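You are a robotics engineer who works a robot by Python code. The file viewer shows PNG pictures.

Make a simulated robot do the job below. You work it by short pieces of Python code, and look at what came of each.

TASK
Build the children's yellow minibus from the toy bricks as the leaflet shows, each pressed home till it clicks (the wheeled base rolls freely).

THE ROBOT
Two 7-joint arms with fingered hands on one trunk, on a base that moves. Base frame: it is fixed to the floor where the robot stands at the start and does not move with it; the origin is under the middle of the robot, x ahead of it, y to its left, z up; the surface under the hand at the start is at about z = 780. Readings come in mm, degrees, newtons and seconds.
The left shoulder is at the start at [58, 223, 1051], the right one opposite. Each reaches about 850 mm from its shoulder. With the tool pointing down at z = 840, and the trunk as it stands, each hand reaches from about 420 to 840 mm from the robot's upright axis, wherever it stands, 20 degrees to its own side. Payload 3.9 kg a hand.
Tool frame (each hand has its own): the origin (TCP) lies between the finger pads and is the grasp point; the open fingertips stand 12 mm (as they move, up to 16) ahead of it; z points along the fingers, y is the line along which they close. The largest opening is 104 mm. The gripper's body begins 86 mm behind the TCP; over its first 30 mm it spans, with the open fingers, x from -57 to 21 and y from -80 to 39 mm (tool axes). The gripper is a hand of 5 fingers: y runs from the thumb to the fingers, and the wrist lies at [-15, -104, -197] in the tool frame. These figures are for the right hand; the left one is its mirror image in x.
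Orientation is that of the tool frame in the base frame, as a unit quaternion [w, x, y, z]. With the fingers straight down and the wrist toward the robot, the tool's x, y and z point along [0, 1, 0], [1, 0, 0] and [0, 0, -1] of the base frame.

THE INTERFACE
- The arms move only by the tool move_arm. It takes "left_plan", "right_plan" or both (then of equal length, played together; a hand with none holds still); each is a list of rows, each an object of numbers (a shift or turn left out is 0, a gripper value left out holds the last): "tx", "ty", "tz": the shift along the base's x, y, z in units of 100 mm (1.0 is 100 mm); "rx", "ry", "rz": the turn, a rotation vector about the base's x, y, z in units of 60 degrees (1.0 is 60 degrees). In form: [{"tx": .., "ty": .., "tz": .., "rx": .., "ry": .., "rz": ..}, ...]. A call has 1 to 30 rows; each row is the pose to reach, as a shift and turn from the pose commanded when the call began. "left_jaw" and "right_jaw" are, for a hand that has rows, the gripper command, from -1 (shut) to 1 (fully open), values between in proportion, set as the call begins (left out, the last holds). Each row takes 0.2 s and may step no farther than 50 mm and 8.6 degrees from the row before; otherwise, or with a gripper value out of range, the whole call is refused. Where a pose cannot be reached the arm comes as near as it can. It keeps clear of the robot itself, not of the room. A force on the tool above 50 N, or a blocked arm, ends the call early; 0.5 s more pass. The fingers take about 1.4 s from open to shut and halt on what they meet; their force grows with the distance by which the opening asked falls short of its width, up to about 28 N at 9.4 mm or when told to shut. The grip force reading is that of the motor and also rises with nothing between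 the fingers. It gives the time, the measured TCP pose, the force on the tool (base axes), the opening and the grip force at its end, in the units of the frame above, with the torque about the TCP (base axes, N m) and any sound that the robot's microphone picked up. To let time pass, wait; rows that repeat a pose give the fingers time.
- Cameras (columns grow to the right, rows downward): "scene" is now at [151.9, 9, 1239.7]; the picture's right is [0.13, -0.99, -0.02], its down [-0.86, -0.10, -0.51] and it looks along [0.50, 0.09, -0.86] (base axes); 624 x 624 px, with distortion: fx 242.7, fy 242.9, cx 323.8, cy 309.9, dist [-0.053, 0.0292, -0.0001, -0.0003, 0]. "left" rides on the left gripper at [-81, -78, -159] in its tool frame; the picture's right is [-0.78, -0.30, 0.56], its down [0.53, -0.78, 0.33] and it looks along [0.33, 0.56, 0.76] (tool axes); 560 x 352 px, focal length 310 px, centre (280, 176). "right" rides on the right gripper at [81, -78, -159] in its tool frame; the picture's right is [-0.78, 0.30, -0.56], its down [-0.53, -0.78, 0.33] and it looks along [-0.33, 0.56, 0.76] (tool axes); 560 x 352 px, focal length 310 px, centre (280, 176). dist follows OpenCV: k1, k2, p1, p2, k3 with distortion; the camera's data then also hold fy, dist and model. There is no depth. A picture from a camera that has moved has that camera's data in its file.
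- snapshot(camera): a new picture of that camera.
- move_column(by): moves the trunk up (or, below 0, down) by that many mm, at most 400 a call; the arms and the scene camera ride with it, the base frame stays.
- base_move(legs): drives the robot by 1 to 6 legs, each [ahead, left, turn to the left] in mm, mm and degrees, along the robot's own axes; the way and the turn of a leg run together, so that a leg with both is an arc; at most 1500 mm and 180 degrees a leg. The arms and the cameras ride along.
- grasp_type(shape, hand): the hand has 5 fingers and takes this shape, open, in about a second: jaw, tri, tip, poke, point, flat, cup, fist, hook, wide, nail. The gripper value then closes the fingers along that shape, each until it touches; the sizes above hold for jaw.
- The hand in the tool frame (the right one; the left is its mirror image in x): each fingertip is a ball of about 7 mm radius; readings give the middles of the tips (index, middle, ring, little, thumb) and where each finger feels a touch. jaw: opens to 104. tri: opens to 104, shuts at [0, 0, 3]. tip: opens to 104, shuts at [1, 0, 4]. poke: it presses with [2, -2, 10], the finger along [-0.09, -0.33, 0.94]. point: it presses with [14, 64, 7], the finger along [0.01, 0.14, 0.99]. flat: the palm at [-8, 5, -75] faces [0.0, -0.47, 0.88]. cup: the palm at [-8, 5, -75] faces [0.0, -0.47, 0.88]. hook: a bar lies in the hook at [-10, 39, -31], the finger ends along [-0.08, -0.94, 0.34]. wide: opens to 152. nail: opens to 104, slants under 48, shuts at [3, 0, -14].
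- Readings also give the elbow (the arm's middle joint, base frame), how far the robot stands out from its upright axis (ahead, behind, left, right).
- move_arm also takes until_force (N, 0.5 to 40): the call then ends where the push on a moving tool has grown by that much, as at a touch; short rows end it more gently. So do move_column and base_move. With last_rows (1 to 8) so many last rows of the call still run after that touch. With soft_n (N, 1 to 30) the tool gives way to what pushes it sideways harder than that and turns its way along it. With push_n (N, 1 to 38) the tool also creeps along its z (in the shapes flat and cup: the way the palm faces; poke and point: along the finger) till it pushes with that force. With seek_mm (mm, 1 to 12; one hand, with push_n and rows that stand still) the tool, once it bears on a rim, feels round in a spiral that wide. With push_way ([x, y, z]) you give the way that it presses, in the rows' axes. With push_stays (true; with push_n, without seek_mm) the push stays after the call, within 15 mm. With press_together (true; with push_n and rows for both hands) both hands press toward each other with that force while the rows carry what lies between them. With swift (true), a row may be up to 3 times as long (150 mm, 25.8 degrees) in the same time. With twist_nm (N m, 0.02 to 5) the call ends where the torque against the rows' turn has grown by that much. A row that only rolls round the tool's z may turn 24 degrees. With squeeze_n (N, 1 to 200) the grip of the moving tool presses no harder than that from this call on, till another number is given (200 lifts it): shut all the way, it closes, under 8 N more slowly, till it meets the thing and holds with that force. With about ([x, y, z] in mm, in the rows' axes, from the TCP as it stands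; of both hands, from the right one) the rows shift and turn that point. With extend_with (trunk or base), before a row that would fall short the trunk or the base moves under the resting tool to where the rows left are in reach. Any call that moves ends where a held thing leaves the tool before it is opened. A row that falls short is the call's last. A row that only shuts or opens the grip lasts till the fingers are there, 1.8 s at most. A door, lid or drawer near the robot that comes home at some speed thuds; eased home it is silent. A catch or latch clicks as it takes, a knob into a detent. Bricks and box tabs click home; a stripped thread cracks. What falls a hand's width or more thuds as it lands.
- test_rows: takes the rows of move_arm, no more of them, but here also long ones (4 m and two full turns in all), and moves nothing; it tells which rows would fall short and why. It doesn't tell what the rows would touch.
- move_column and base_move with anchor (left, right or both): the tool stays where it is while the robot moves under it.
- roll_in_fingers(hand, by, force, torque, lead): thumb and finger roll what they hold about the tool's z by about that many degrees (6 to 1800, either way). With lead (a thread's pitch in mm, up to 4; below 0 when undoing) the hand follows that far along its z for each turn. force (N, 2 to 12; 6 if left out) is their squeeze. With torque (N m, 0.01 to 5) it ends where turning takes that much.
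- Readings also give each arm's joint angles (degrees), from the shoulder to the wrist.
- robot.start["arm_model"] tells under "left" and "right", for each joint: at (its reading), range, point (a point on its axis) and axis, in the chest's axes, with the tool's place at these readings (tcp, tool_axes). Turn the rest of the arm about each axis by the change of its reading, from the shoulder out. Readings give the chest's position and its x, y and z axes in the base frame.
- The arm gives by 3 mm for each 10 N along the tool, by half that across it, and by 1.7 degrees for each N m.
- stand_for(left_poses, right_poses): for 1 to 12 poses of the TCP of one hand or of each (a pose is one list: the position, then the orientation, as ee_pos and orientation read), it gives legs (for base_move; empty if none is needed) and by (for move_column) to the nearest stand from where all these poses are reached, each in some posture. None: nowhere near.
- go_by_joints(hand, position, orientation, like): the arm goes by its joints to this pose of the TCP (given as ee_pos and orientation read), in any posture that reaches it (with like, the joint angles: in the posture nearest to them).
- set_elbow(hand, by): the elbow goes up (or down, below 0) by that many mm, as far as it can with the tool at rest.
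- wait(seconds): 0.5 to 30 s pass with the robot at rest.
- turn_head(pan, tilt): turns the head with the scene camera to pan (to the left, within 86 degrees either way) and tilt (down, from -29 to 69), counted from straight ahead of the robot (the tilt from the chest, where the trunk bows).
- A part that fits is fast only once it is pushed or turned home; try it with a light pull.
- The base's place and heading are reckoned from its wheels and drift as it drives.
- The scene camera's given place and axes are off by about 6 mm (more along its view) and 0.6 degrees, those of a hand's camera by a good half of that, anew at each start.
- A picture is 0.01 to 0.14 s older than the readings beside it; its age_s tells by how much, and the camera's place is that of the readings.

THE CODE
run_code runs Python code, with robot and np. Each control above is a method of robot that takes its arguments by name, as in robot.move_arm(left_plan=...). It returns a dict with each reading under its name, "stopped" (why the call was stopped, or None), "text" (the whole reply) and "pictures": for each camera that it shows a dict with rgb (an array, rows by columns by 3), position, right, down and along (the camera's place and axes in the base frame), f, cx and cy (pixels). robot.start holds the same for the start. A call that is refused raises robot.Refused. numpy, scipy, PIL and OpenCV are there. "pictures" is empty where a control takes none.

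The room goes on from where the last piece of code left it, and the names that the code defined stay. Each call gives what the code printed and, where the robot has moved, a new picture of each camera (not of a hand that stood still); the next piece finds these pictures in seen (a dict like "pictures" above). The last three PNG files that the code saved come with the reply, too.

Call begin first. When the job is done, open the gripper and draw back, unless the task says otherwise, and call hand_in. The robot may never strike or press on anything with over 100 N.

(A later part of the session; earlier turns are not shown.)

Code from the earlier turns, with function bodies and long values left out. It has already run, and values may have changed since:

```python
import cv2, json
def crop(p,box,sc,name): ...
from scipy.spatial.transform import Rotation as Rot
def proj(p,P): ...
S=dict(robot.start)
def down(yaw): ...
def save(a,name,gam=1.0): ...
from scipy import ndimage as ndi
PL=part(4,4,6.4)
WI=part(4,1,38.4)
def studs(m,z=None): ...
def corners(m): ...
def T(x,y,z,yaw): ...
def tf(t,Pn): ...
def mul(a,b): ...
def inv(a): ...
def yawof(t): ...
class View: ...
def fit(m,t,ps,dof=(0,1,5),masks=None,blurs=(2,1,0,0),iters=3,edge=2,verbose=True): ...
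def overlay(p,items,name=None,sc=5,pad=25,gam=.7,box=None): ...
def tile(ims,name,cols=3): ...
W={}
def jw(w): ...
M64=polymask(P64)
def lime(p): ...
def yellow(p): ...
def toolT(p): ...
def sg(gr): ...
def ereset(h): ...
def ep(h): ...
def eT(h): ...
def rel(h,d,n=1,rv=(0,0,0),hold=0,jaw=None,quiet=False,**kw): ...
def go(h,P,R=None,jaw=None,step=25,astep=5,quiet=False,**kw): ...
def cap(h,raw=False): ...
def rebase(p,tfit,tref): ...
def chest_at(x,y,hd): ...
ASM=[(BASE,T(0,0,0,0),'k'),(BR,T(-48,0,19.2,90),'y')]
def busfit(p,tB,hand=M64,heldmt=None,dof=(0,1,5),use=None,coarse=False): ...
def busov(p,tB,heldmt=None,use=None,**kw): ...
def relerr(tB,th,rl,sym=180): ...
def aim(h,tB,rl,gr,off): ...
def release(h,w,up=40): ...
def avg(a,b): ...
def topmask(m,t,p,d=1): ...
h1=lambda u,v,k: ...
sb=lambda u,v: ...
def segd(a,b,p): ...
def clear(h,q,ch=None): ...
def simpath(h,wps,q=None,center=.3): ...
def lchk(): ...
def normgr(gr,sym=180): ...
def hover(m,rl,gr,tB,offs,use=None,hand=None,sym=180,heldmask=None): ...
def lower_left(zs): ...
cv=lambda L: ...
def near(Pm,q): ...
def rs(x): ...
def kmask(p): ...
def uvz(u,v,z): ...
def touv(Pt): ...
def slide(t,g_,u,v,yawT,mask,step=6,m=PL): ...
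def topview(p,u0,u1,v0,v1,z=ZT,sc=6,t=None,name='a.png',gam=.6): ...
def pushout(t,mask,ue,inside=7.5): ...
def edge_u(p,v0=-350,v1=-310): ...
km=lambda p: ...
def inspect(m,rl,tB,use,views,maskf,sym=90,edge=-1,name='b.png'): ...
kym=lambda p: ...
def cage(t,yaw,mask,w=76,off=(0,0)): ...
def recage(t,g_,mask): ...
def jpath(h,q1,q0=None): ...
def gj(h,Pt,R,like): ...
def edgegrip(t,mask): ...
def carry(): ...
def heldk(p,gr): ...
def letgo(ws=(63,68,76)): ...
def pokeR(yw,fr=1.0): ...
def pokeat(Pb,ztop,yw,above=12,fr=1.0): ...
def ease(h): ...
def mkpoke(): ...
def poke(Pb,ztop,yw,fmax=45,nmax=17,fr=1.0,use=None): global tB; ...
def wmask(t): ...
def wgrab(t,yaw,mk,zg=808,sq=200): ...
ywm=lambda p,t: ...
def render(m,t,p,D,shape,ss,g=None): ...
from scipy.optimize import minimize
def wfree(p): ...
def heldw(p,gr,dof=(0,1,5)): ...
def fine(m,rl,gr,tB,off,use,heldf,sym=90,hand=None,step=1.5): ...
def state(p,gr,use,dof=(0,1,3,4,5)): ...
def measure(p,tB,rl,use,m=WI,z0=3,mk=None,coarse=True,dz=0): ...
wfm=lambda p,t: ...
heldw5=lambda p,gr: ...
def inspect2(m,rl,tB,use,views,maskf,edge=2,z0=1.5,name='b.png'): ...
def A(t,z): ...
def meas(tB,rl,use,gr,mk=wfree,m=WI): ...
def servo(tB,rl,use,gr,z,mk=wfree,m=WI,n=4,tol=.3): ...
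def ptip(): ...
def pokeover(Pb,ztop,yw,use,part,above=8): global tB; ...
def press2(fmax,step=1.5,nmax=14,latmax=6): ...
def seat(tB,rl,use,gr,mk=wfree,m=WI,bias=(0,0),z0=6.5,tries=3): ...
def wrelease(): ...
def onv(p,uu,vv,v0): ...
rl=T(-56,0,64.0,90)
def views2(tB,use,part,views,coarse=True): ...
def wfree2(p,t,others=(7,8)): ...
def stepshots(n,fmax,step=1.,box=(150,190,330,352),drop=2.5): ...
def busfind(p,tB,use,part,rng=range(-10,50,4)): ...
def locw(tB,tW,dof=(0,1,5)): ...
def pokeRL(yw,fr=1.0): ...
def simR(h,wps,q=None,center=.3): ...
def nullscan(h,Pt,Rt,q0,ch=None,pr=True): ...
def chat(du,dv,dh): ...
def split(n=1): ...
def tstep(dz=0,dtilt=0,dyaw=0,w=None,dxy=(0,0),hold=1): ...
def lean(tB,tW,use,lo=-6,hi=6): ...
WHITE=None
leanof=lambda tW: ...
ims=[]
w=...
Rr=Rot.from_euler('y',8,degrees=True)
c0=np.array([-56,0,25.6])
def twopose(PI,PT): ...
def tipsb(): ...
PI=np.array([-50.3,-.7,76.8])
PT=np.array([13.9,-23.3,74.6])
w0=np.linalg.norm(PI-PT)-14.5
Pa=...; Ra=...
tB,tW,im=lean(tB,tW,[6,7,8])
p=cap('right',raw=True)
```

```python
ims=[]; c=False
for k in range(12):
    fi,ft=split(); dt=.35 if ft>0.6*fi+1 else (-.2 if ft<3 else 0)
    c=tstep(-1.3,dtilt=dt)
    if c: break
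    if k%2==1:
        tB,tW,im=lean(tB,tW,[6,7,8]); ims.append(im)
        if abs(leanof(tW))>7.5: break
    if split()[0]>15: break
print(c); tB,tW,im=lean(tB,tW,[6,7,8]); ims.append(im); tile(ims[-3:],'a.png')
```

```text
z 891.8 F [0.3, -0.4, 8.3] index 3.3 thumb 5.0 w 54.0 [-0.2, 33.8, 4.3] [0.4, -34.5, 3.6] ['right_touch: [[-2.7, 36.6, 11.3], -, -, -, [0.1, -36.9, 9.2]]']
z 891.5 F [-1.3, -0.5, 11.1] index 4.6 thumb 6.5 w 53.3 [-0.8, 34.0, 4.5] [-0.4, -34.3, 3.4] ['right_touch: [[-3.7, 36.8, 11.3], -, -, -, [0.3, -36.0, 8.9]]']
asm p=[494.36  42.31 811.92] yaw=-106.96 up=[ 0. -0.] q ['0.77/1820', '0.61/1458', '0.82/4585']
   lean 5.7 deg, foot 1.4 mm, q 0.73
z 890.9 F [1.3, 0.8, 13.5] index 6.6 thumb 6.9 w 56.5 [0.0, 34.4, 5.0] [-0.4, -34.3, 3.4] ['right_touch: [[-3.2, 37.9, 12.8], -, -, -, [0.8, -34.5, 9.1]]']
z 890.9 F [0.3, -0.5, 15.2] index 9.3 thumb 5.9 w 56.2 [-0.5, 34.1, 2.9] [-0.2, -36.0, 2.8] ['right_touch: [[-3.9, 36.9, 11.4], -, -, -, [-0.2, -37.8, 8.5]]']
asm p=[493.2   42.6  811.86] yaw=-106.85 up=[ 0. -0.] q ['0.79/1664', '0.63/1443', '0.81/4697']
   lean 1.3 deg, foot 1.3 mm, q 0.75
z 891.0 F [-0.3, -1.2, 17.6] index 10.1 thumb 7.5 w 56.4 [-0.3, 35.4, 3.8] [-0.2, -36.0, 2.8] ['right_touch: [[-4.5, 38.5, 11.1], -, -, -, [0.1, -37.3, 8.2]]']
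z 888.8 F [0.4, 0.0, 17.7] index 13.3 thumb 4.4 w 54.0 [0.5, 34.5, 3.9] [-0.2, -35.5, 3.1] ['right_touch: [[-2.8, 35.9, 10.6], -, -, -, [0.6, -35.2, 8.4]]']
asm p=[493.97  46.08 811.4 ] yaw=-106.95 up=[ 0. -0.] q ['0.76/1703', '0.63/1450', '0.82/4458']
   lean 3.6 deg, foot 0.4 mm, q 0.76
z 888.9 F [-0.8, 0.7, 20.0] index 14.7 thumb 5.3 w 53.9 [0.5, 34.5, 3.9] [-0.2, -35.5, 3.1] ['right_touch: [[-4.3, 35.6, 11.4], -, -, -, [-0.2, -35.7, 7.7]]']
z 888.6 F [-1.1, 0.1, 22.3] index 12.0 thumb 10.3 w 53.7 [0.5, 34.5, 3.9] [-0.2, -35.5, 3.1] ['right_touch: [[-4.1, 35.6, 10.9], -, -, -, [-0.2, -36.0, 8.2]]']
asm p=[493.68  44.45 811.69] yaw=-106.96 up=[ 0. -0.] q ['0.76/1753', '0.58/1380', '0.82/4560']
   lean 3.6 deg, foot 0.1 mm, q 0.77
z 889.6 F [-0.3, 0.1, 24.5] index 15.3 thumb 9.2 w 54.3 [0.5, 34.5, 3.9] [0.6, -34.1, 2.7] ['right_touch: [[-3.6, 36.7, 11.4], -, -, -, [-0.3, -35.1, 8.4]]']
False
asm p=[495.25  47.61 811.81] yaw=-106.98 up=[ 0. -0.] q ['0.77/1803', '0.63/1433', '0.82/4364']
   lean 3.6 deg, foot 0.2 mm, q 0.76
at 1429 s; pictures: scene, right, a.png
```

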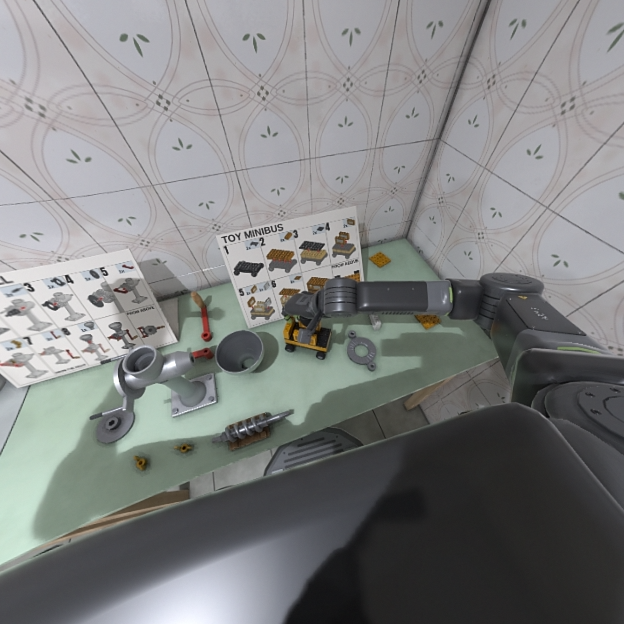

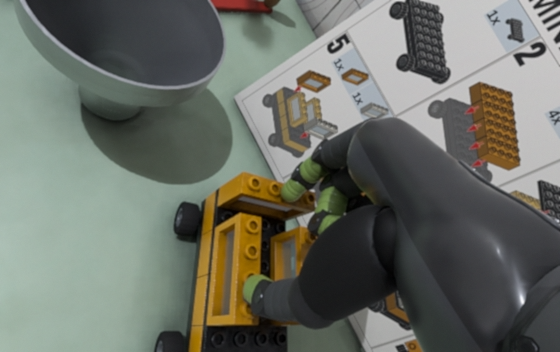

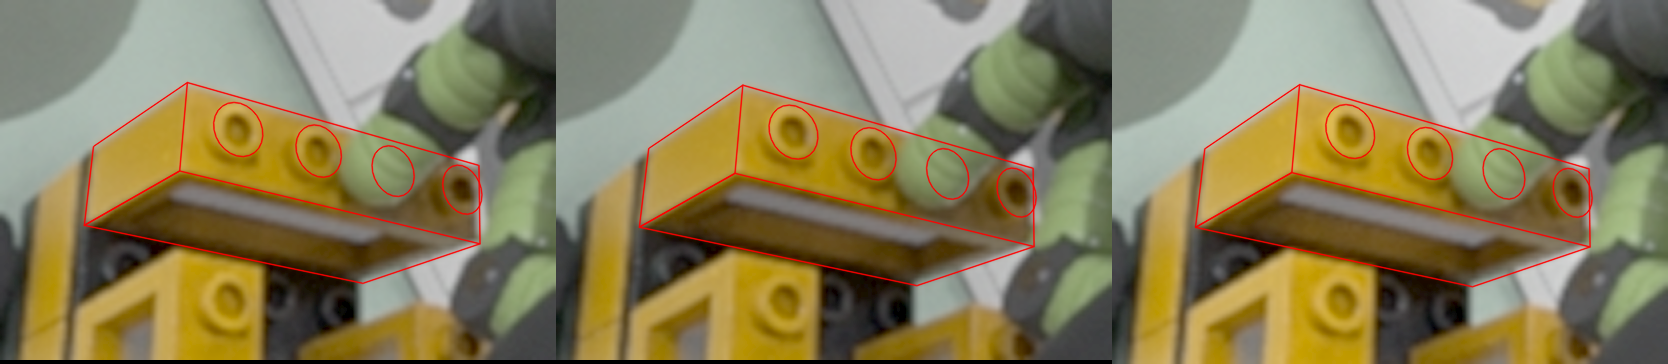

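```python
c=tstep(0,dyaw=.8,w=w0+3.2,hold=3)
tB,tW,im=lean(tB,tW,[6,7,8]); save(im,'a.png'); print(c)
```

```text
z 890.2 F [-0.3, -0.4, 23.6] index 15.6 thumb 8.0 w 57.9 [-0.4, 36.3, 4.0] [-0.5, -36.7, 2.1] ['heard: click', 'right_touch: [[-2.1, 38.4, 10.8], -, -, -, [0.5, -39.0, 7.5]]']
asm p=[494.3   43.75 812.27] yaw=-106.95 up=[ 0. -0.] q ['0.74/1614', '0.63/1384', '0.81/4837']
   lean -0.8 deg, foot -0.4 mm, q 0.72
True
at 1432 s; pictures: scene, a.png
```

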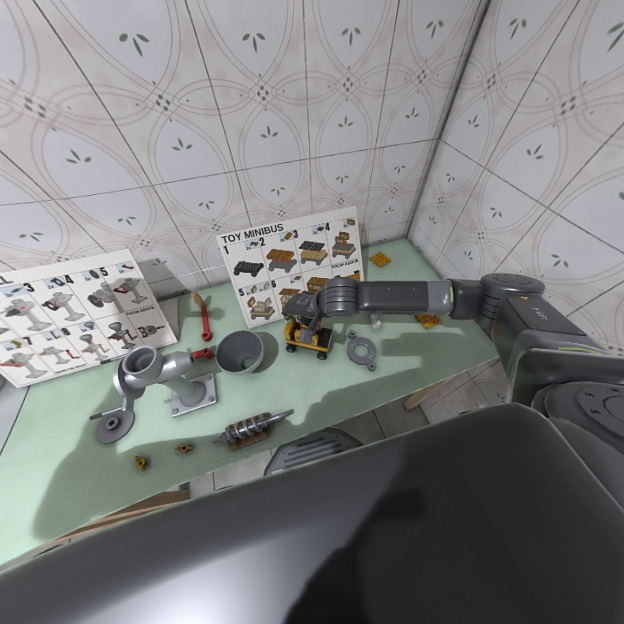

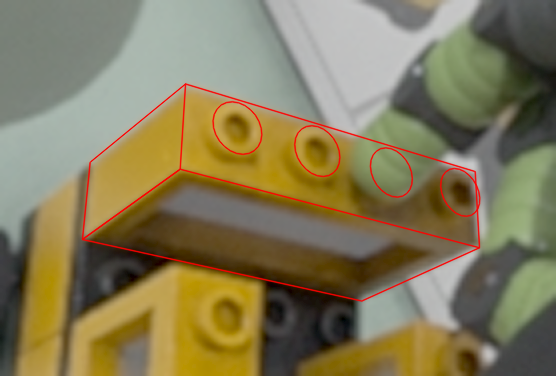

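```python
ease('right'); ease('right'); rel('right',[0,0,12],n=6,quiet=True); ereset('right'); rel('right',[0,0,20],n=3,jaw=jw(84),quiet=True)
tB,V2=views2(tB,[5,6,7,8],(WI,rl),[([-15,20,108],90),([10,10,108],20)])
t=fit(WI,rl,V2,masks=[wfree2(p,rl) for p in V2],dof=range(6),iters=5,blurs=(2,1,0,0)); print(np.round(tf(t,corners(WI))-tf(rl,corners(WI)),1)[:4])
im=[overlay(p,[(WI,t)],sc=4,gam=.6,pad=35) for p in V2]
ASM.append((WI,rl,'y'))
t=W['ww']
go('right',[520,-80,925],down(5),step=12,quiet=True); go('right',np.r_[t[0][:2]+[-5,-5],870],down(yawof(t)),step=12)
p=cap('right'); t=fit(WI,t,p,masks=[wfree(p)],blurs=(4,3,2,1,0,0)); im.append(overlay(p,[(WI,t)],sc=4,gam=1,pad=25)); tile(im,'a.png')
```

```text
right est [487.61  63.7  890.54] read [487.4  63.4 890.4] yaw 54.4 F [0.6, 0.7, 1.6] T [-0.03, 0.01, -0.03] w 55.5 gf 0.0 t 1435.0
right est [487.49  63.53 890.42] read [487.4  63.4 890.4] yaw 54.3 F [0.6, 0.7, 1.6] T [-0.03, 0.01, -0.03] w 55.5 gf 0.0 t 1435.0
asm p=[492.68  39.13 811.6 ] yaw=-106.83 up=[ 0. -0.] q ['0.58/1604', '0.72/5574', '0.68/3787', '0.76/3954']
asm p=[492.53  39.03 812.07] yaw=-106.82 up=[ 0. -0.] q ['0.63/1403', '0.72/5539', '0.68/3762', '0.78/3827']
asm p=[491.3   38.45 811.6 ] yaw=-107.58 up=[ 0. -0.] q ['0.62/2178', '0.70/1278', '0.67/3734', '0.82/4190']
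asm p=[491.47  38.29 811.02] yaw=-107.58 up=[ 0. -0.] q ['0.63/2079', '0.70/1270', '0.67/3718', '0.82/4179']
fit p=[-55.92   0.18  63.36] yaw=90.04 up=[-5.09 -0.2 ] q ['0.87', '0.81']
[[ 0.1  0.2 -1.2]
 [ 0.1  0.2 -1.5]
 [ 0.1  0.2 -0. ]
 [ 0.   0.2  0.2]]
right est [ 555.58 -174.86  870.14] read [ 556.6 -174.3  870.3] yaw 9.7 F [-1.1, 0.1, -0.4] T [0.03, -0.02, 0.0] w 85.8 gf 0.2 t 1448.7
fit p=[ 558.82 -170.13  817.8 ] yaw=9.80 up=[0. 0.] q ['0.87']
at 1449 s; pictures: scene, right, a.png
```

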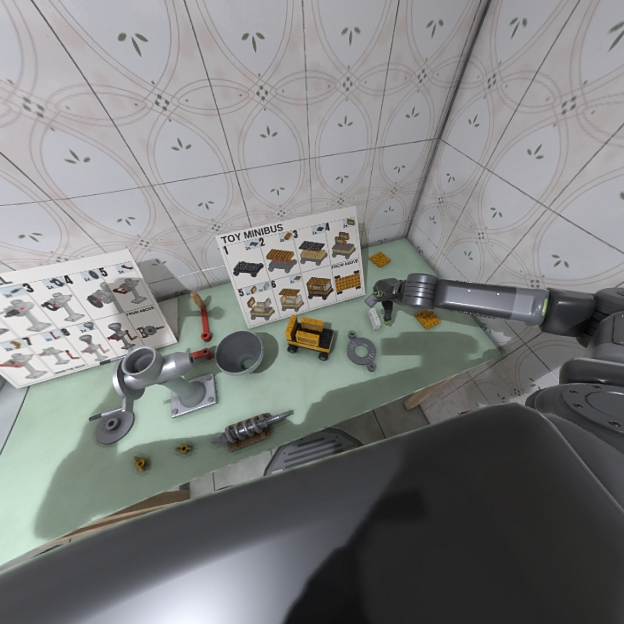

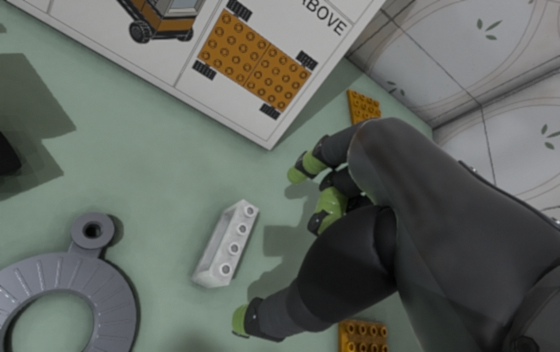

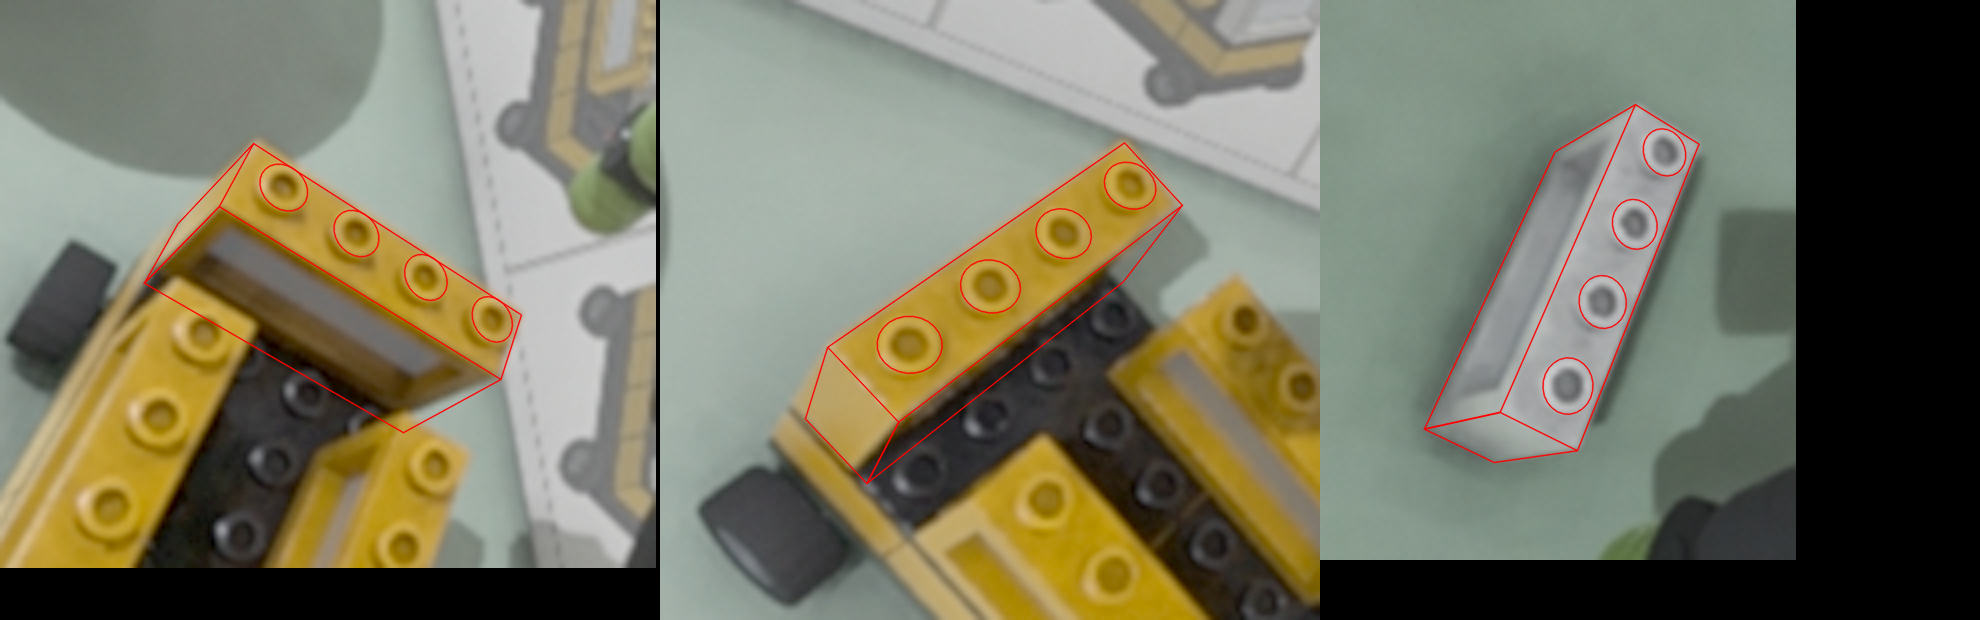

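```python
t,gr=wgrab(t,yawof(t),wfm,zg=809)
```

```text
fit p=[ 558.98 -170.75  817.8 ] yaw=9.37 up=[0. 0.] q ['0.75']
right est [ 558.77 -171.08  809.18] read [ 557.9 -171.2  809.8] yaw 9.4 F [-0.2, 0.9, -0.2] T [-0.02, 0.01, 0.02] w 85.8 gf 0.1 t 1453.8
fit p=[ 559.64 -170.42  817.8 ] yaw=9.70 up=[0. 0.] q ['0.77']
in tool: p=[ 0.5   1.21 -8.47] xaxis=[ 0.01  1.   -0.  ] up=[ 0.03 -0.  ]
[[0.0, 43.5, 4.2], [-9.5, -4.0, -47.3], [-24.6, -7.9, -55.0], [-37.8, -8.3, -62.5], [-0.8, -44.0, 3.8]]
fit p=[ 559.36 -169.89  817.8 ] yaw=9.68 up=[0. 0.] q ['0.77']
in tool: p=[ 1.17 -0.01 -8.74] xaxis=[0. 1. 0.] up=[0.04 0.  ]
right est [ 559.56 -171.04  809.06] read [ 559.4 -171.8  808.6] yaw 9.6 F [0.9, -0.4, -0.1] T [0.02, -0.03, 0.01] w 58.5 gf 6.2 t 1457.7
      ['right_touch: [[0.0, 31.5, 3.8], -, -, -, [0.5, -33.7, 3.0]]']
[[0.4, 35.5, 4.8], [-8.9, -3.5, -56.3], [-24.3, -8.1, -63.0], [-36.2, -8.4, -69.4], [0.5, -37.8, 3.2]]
fit p=[ 558.8  -170.14  817.8 ] yaw=9.85 up=[0. 0.] q ['0.78']
in tool: p=[ 1.01 -0.6  -8.74] xaxis=[0. 1. 0.] up=[0.04 0.  ]
at 1458 s; pictures: scene, right, a.png
```

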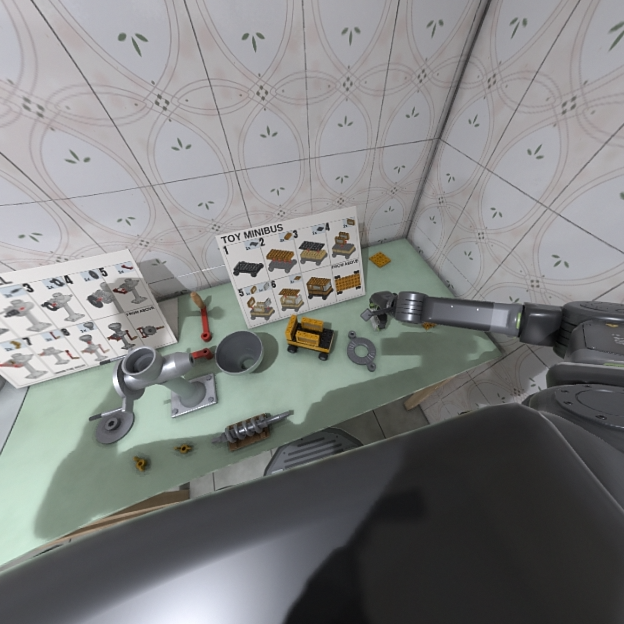

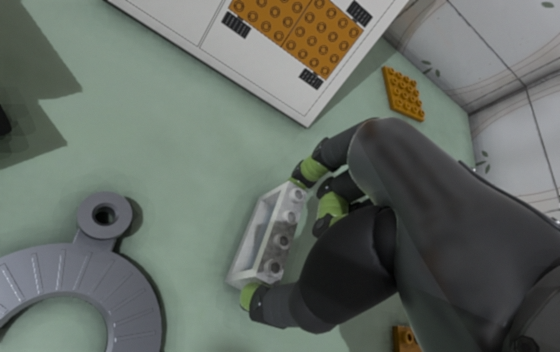

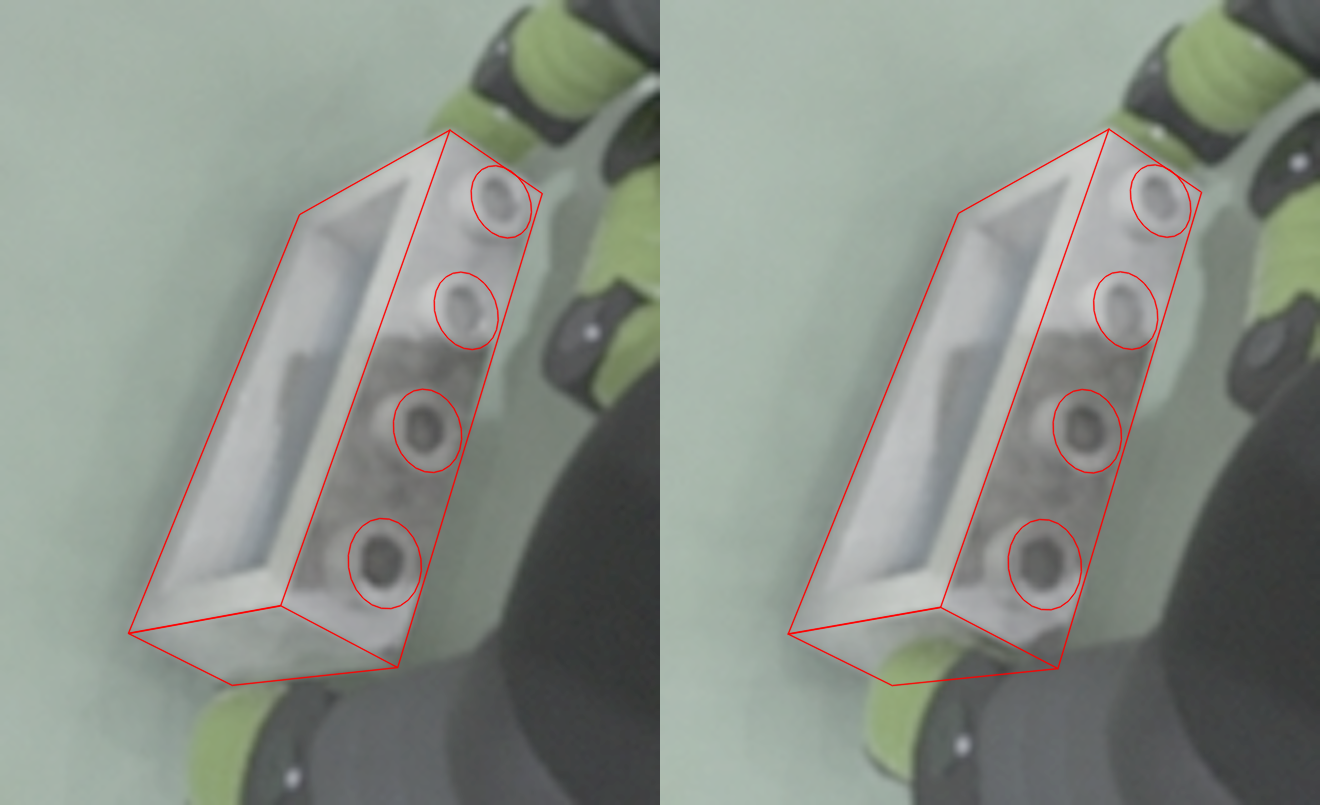

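```python
rel('right',[0,0,0],hold=2,jaw=-1,squeeze_n=10,quiet=True)
rel('right',[0,0,12],n=6,quiet=True); p=cap('right'); th,gr=heldw5(p,gr)
go('right',np.r_[ep('right')[:2]-[20,0],900],step=8,quiet=True)
W.pop('ww',None); rl=T(56,0,64.0,90)
def wm(p):
    a=p['rgb'].astype(float); return M64&~ndi.binary_dilation(ndi.binary_opening(lime(p)&(a[...,1]>a[...,2]*1.6),iterations=1)|yellow(p),iterations=2)
USE=[5,6,7,8,9]
go('right',*aim('right',tB,rl,gr,[12,0,36]),step=10,astep=3); print(S['right_joint angles'])
tB,gr,foot,dy,tilt,p=meas(tB,rl,USE,gr,mk=wm)
go('right',*aim('right',tB,rl,gr,[0,0,20]),step=3,astep=2,until_force=3,quiet=True)
tB,gr,foot,dy,tilt,p=meas(tB,rl,USE,gr,mk=wm)
go('right',*aim('right',tB,rl,gr,[0,0,11]),step=3,astep=2,until_force=3,quiet=True)
tB,gr,foot,dy,tilt,p=meas(tB,rl,USE,gr,mk=wm)
save(busov(p,tB,(WI,mul(toolT(p),gr)),use=[6,7,8,9],sc=4),'a.png')
```

```text
held in tool: p=[ 1.19 -0.78 -8.74] xaxis=[ 0.  1. -0.] up=[ 0.57 -0.19]
right est [471.12 -28.11 902.88] read [471.  -28.3 902.9] yaw -17.6 F [-0.4, -0.1, 0.2] T [0.0, 0.02, 0.01] w 58.0 gf 10.3 t 1466.2
      ['right_touch: [[-0.3, 31.4, 3.9], -, -, -, [-0.2, -32.9, 3.3]]']
[44.6, 35.0, -75.6, 122.9, 15.4, -107.9, 101.9]
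asm p=[490.66  40.32 811.6 ] yaw=-107.29 up=[ 0. -0.] q ['0.44/3224', '0.76/3594', '0.64/5020', '0.79/5685', '0.68/6353']
   foot [12.07  0.05 35.6 ] dyaw -0.56 tilt [2.84 0.69] | in hand [ 1.18 -1.2  -8.74]
asm p=[491.49  38.31 811.6 ] yaw=-106.96 up=[ 0. -0.] q ['0.50/3650', '0.58/2260', '0.70/5150', '0.80/6268', '0.72/6189']
   foot [-3.32 -0.78 19.99] dyaw 0.16 tilt [ 2.41 -0.14] | in hand [ 1.2  -1.1  -8.74]
asm p=[491.45  38.47 811.6 ] yaw=-107.01 up=[ 0. -0.] q ['0.64/4116', '0.76/1920', '0.69/5237', '0.81/7061', '0.71/6944']
   foot [-0.44 -0.12 10.97] dyaw 0.16 tilt [0.61 0.23] | in hand [ 1.19 -1.07 -8.73]
at 1469 s; pictures: scene, right, a.png
```

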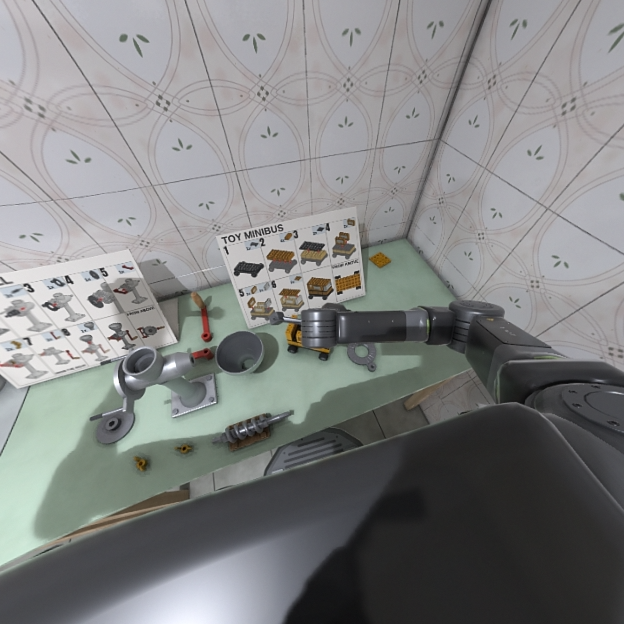

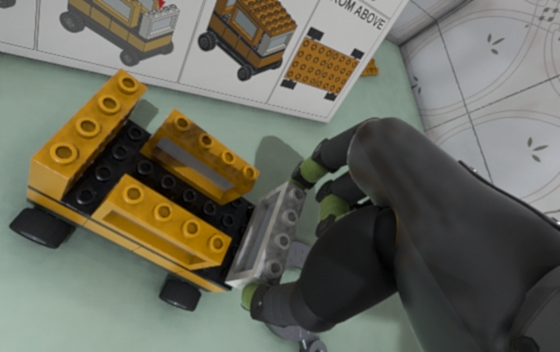

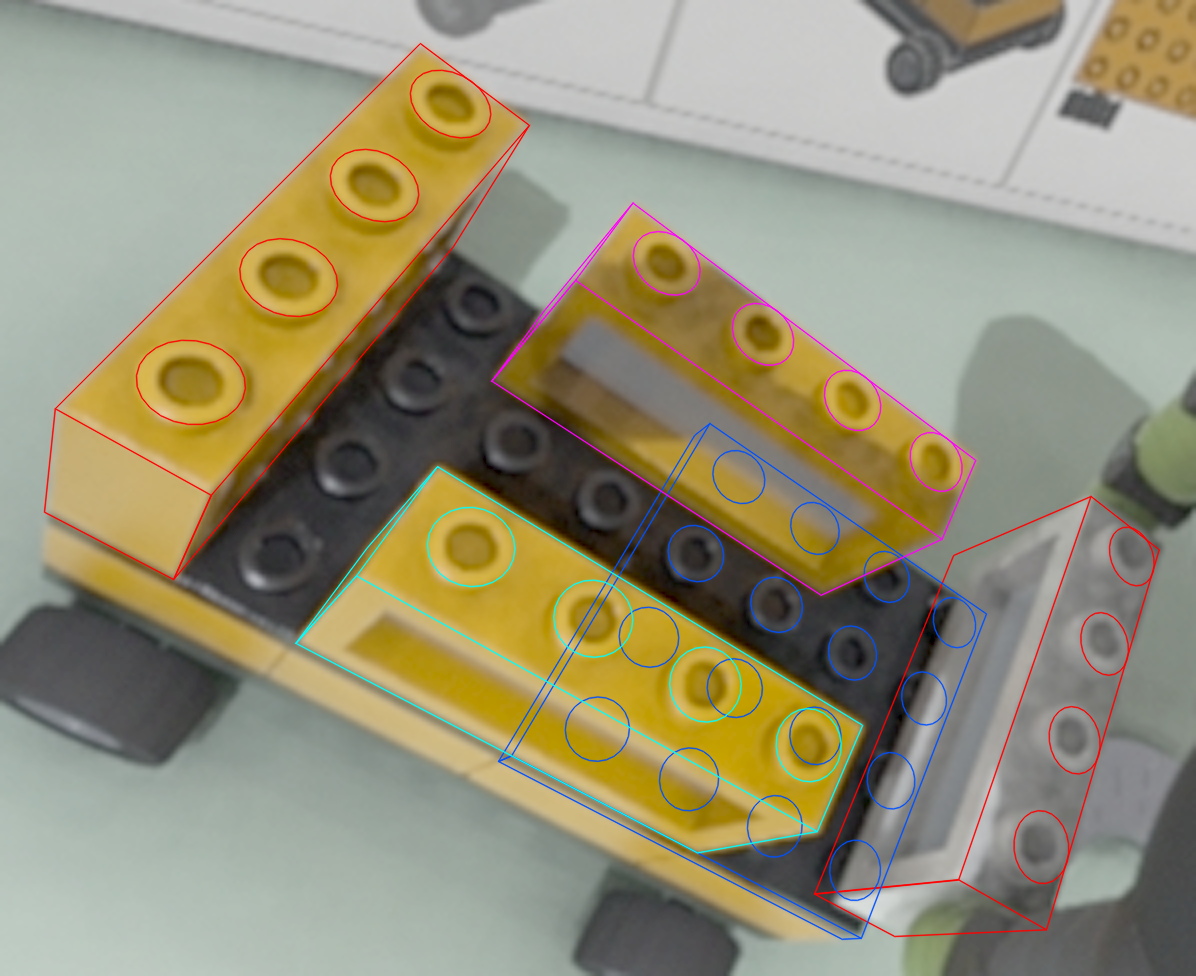

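```python
print(sg(gr))
gr0=(np.array([1.19,-1.0,-8.74]),mul(inv((np.zeros(3),down(0))),T(0,0,0,0))[1]); print(sg(gr0))
rel('right',[0,0,8],n=3,quiet=True)
go('right',*aim('right',tB,rl,gr0,[0,0,16]),step=3,astep=2,until_force=3,quiet=True)
p=cap('right'); th,g2=heldw(p,gr0)
overlay(p,[(WI,mul(toolT(p),gr0))],'a.png',sc=8,gam=.5,pad=20)
```

```text
in tool: p=[ 1.19 -1.07 -8.73] xaxis=[0.   1.   0.01] up=[-5.47  0.75]
in tool: p=[ 1.19 -1.   -8.74] xaxis=[0. 1. 0.] up=[-0.  0.]
held in tool: p=[ 2.11 -1.37 -8.74] xaxis=[-0.01  1.   -0.  ] up=[-0. -0.]
at 1471 s; pictures: scene, right, a.png
```

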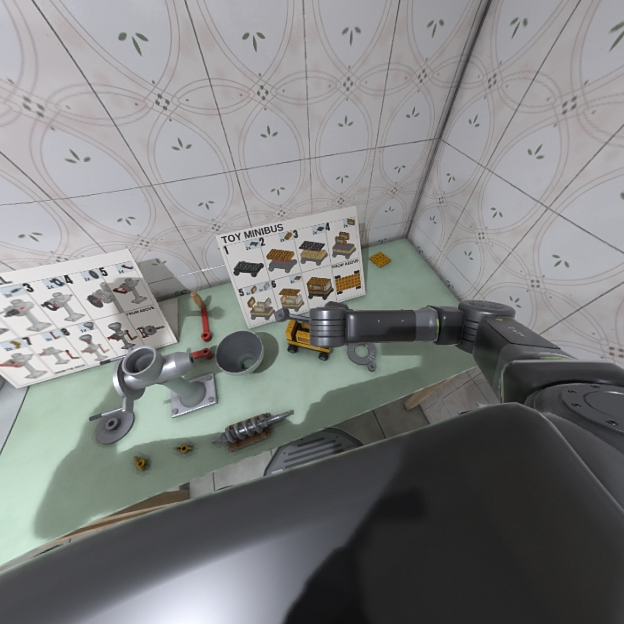

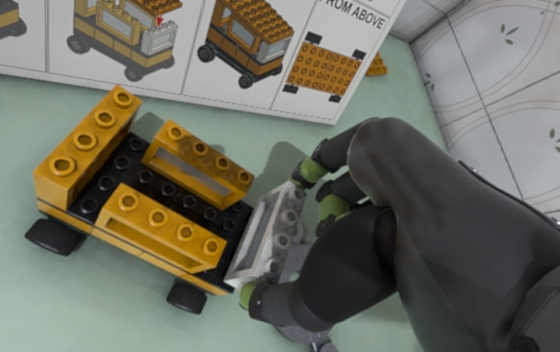

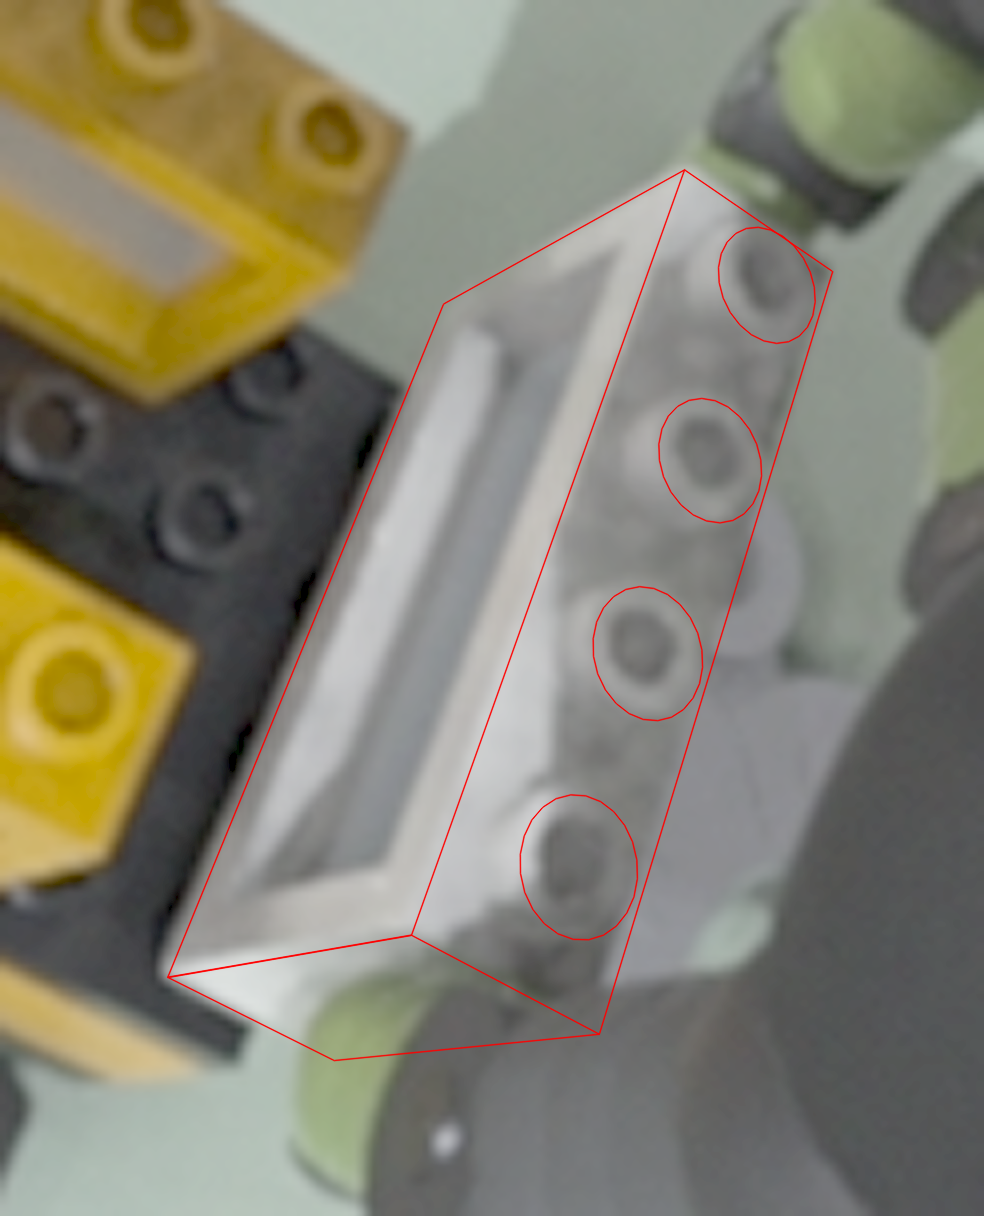

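```python
def wtop(p,gr):
    t0=mul(toolT(p),gr); mk=wm(p)&topmask(WI,t0,p,0); k=np.zeros(mk.shape,'u1')
    for s0 in studs(WI):
        an=np.linspace(0,2*np.pi,24); cv2.fillConvexPoly(k,np.round(proj(p,tf(t0,s0+np.c_[np.cos(an),np.sin(an),0*an]*5.6))).astype('i4'),1)
    return fit(WI,t0,p,masks=[mk&(k>0)],blurs=(0,0),iters=4,edge=-1,verbose=False)
print(sg(mul(inv(toolT(p)),wtop(p,gr0))))
_meas0=meas
def meas(tB,rl,use,gr,mk=wfree,m=WI):
    if mk is not wm: return _meas0(tB,rl,use,gr,mk,m)
    p=cap('right'); th=wtop(p,gr); gr=mul(inv(toolT(p)),th)
    tB=busfit(p,tB,heldmt=(m,th),use=use)
    e=mul(inv(tB),th); foot=tf(e,[0,0,-m['H']])-tf(rl,[0,0,-m['H']]); dy=(yawof(e)-yawof(rl)+90)%180-90; tilt=np.degrees(e[1].as_matrix()[:2,2])
    print('   foot',foot,'dyaw %.2f'%dy,'tilt',tilt,'| in hand',gr[0]); return tB,gr,foot,dy,tilt,p
gr=gr0
tB,gr,foot,dy,tilt,p=meas(tB,rl,USE,gr,mk=wm)
go('right',*aim('right',tB,rl,gr,[0,0,8]),step=3,astep=2,until_force=3,quiet=True)
tB,gr,foot,dy,tilt,p=meas(tB,rl,USE,gr,mk=wm)
overlay(p,[(WI,mul(toolT(p),gr)),(PL,mul(tB,ASM[6][1]))],'a.png',sc=7,gam=.5,pad=10)
```

```text
in tool: p=[ 1.65 -0.69 -8.74] xaxis=[-0.01  1.   -0.  ] up=[-0. -0.]
asm p=[491.37  38.6  811.6 ] yaw=-107.07 up=[ 0. -0.] q ['0.64/3472', '0.69/2397', '0.68/5307', '0.80/6314', '0.67/6530']
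   foot [-0.17  0.68 15.81] dyaw -0.21 tilt [0.   0.07] | in hand [ 1.65 -0.7  -8.74]
asm p=[491.54  38.16 811.6 ] yaw=-106.86 up=[ 0. -0.] q ['0.62/3527', '0.69/2029', '0.67/5613', '0.81/6772', '0.67/6950']
   foot [-0.18 -0.39  8.2 ] dyaw 0.35 tilt [-0.01  0.05] | in hand [ 1.35 -0.37 -8.74]
at 1473 s; pictures: scene, right, a.png
```

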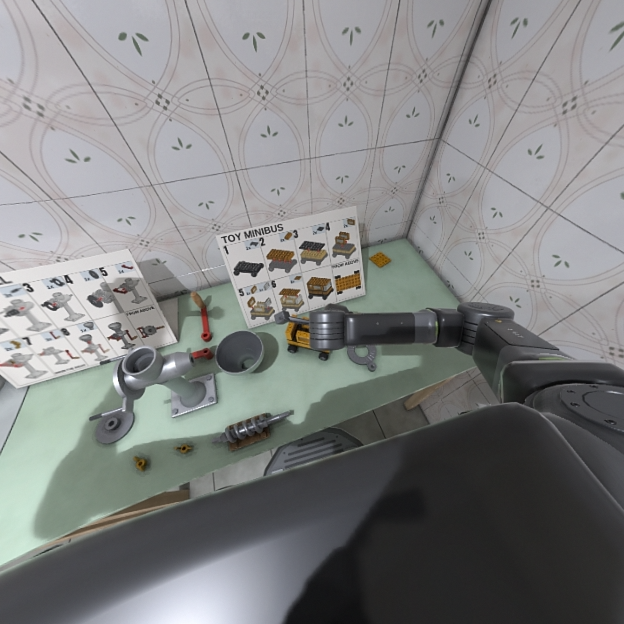

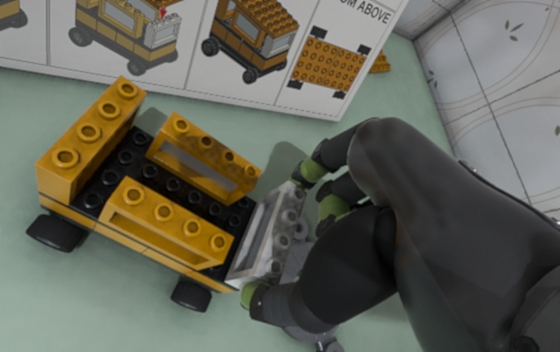

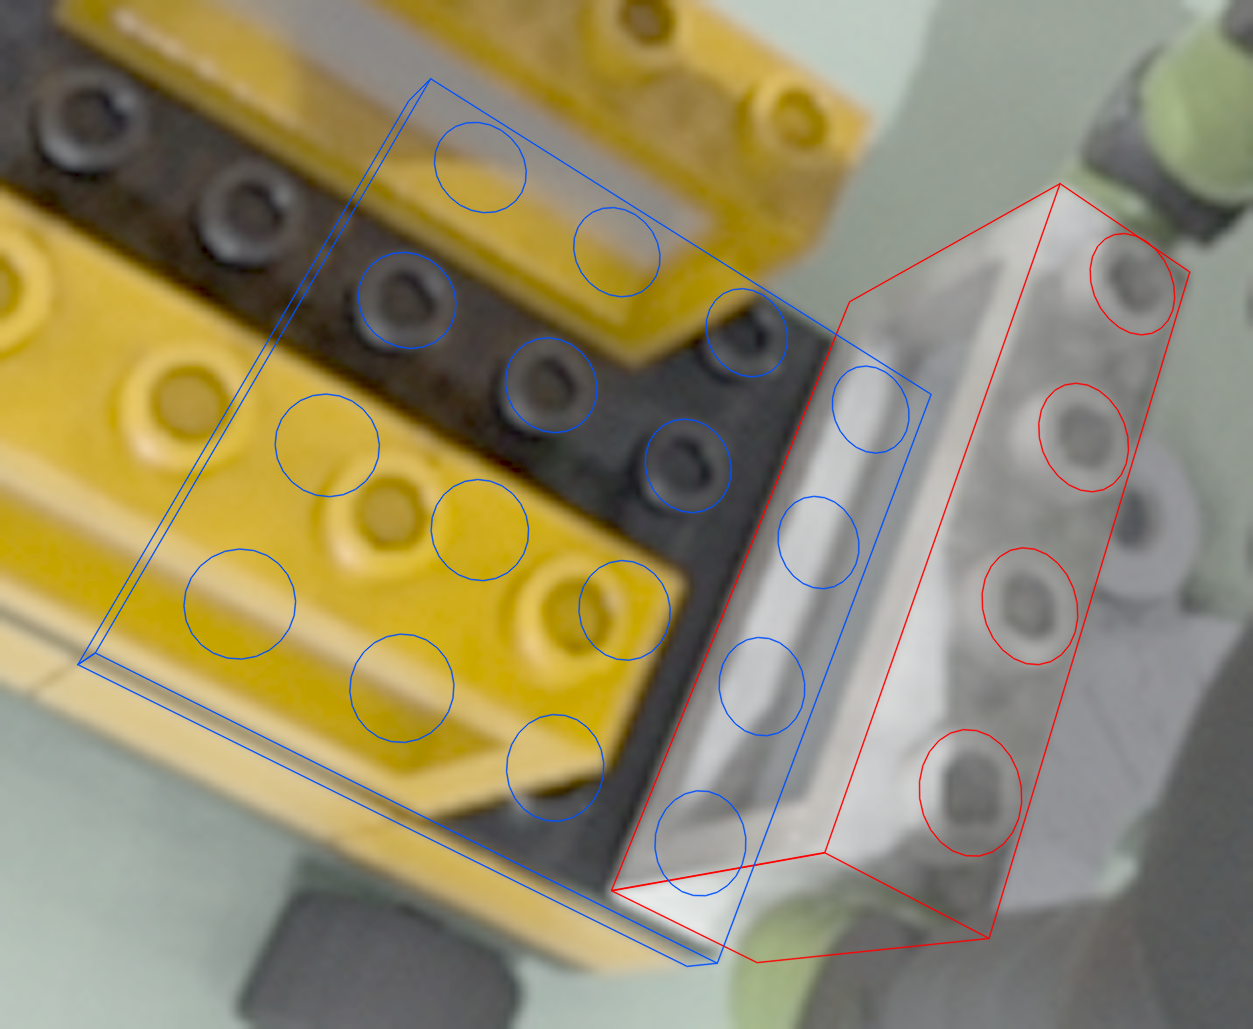

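```python
import inspect as _ins
tB,gr,p,ok=seat(tB,rl,USE,gr,mk=wm,bias=(0,0),tries=2)
print(ok, S['right_force'])
th=mul(toolT(p),gr)
im=overlay(p,[(WI,th),(WI,mul(tB,rl))],sc=4,gam=.6,pad=30)
print(type(im))
save(im,'a.png') if not isinstance(im,type(None)) else None
```

```text
asm p=[491.19  38.32 811.6 ] yaw=-106.79 up=[ 0. -0.] q ['0.63/3795', '0.71/1918', '0.68/5542', '0.81/6941', '0.70/7178']
   foot [-0.22  0.6   6.16] dyaw -0.12 tilt [-0.07  0.04] | in hand [ 1.35 -0.37 -8.74]
asm p=[491.25  38.47 811.6 ] yaw=-106.71 up=[ 0. -0.] q ['0.62/3663', '0.73/1907', '0.68/5637', '0.80/6894', '0.68/7143']
   foot [ 0.11 -0.19  6.64] dyaw -0.14 tilt [-0.06  0.04] | in hand [ 1.35 -0.37 -8.74]
[0.5, 0.9, -0.2]
asm p=[491.75  38.67 811.6 ] yaw=-106.79 up=[ 0. -0.] q ['0.61/3676', '0.68/1884', '0.69/5736', '0.80/6966', '0.67/7208']
   foot [ 0.48 -0.71  5.69] dyaw -0.12 tilt [-0.09  0.08] | in hand [ 1.35 -0.37 -8.74]
[-0.1, -0.7, -0.2]
asm p=[491.47  38.95 811.6 ] yaw=-106.85 up=[ 0. -0.] q ['0.63/3763', '0.76/1815', '0.67/5331', '0.81/7048', '0.68/7291']
   foot [ 0.39 -0.05  4.77] dyaw -0.09 tilt [-0.11  0.1 ] | in hand [ 1.35 -0.37 -8.74]
[-0.3, -0.1, -0.2]
asm p=[491.15  38.76 811.6 ] yaw=-106.78 up=[ 0. -0.] q ['0.66/3820', '0.72/1863', '0.66/5418', '0.80/7071', '0.69/7368']
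   foot [0.1  0.12 3.9 ] dyaw -0.09 tilt [-0.14  0.11] | in hand [ 1.22 -0.51 -8.74]
[0.0, 0.2, 1.7]
asm p=[491.43  38.33 811.6 ] yaw=-106.81 up=[ 0. -0.] q ['0.62/3812', '0.71/1744', '0.66/5519', '0.79/7100', '0.68/7373']
   foot [-0.19 -0.22  3.13] dyaw -0.08 tilt [-0.16  0.11] | in hand [ 1.22 -0.51 -8.74]
[0.1, -0.8, 3.0]
asm p=[491.29  38.8  811.6 ] yaw=-106.81 up=[ 0. -0.] q ['0.64/3733', '0.72/1685', '0.65/5698', '0.79/7171', '0.68/7451']
   foot [ 0.46 -0.29  2.39] dyaw -0.31 tilt [-0.12  0.08] | in hand [ 0.83 -0.6  -8.74]
  corrected [ 0.03 -0.7   3.4 ]
retry
asm p=[491.47  38.54 811.6 ] yaw=-107.01 up=[ 0. -0.] q ['0.60/3683', '0.70/1875', '0.64/5406', '0.81/6968', '0.64/7135']
   foot [-0.15 -0.25  5.74] dyaw 0.20 tilt [-0.14  0.1 ] | in hand [ 1.21 -0.53 -8.74]
asm p=[491.49  38.39 811.6 ] yaw=-107.04 up=[ 0. -0.] q ['0.59/3624', '0.71/1867', '0.68/5721', '0.81/6923', '0.67/7141']
   foot [-0.33 -0.06  6.24] dyaw 0.05 tilt [ 0.16 -0.05] | in hand [ 1.2  -0.52 -8.74]
[-0.2, -0.2, -0.8]
asm p=[491.36  38.52 811.6 ] yaw=-106.97 up=[ 0. -0.] q ['0.61/3699', '0.71/1806', '0.65/5532', '0.79/6958', '0.67/7235']
   foot [-0.21  0.03  5.29] dyaw -0.00 tilt [ 0.26 -0.1 ] | in hand [ 1.2  -0.52 -8.74]
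[0.0, -0.5, -0.6]
asm p=[491.5   38.62 811.6 ] yaw=-106.97 up=[ 0. -0.] q ['0.61/3648', '0.71/1764', '0.68/5310', '0.80/7069', '0.68/7336']
   foot [-0.02 -0.21  4.07] dyaw 0.03 tilt [ 0.33 -0.11] | in hand [ 1.21 -0.51 -8.74]
[-0.4, 0.4, 0.1]
asm p=[491.61  38.94 811.6 ] yaw=-107.00 up=[ 0. -0.] q ['0.63/3644', '0.73/1761', '0.67/5553', '0.81/7151', '0.69/7428']
   foot [ 0.36 -0.16  3.06] dyaw 0.20 tilt [ 0.37 -0.15] | in hand [ 1.05 -0.58 -8.74]
[-0.9, -0.2, 1.2]
asm p=[491.02  38.99 811.6 ] yaw=-107.23 up=[ 0. -0.] q ['0.66/3757', '0.71/1829', '0.66/5524', '0.79/7218', '0.68/7499']
   foot [0.16 0.72 2.27] dyaw 0.50 tilt [ 0.39 -0.19] | in hand [ 1.07 -0.58 -8.74]
[0.0, 0.0, 2.6]
asm p=[490.97  39.16 811.6 ] yaw=-107.19 up=[ 0. -0.] q ['0.65/3673', '0.68/1717', '0.62/5454', '0.77/7282', '0.68/7559']
   foot [0.47 0.94 1.48] dyaw 0.19 tilt [ 0.44 -0.23] | in hand [ 0.84 -0.52 -8.74]
  corrected [-0.32  0.16  3.4 ]
True [0.0, 0.0, 2.6]
<class 'numpy.ndarray'>
at 1481 s; pictures: scene, right, a.png
```

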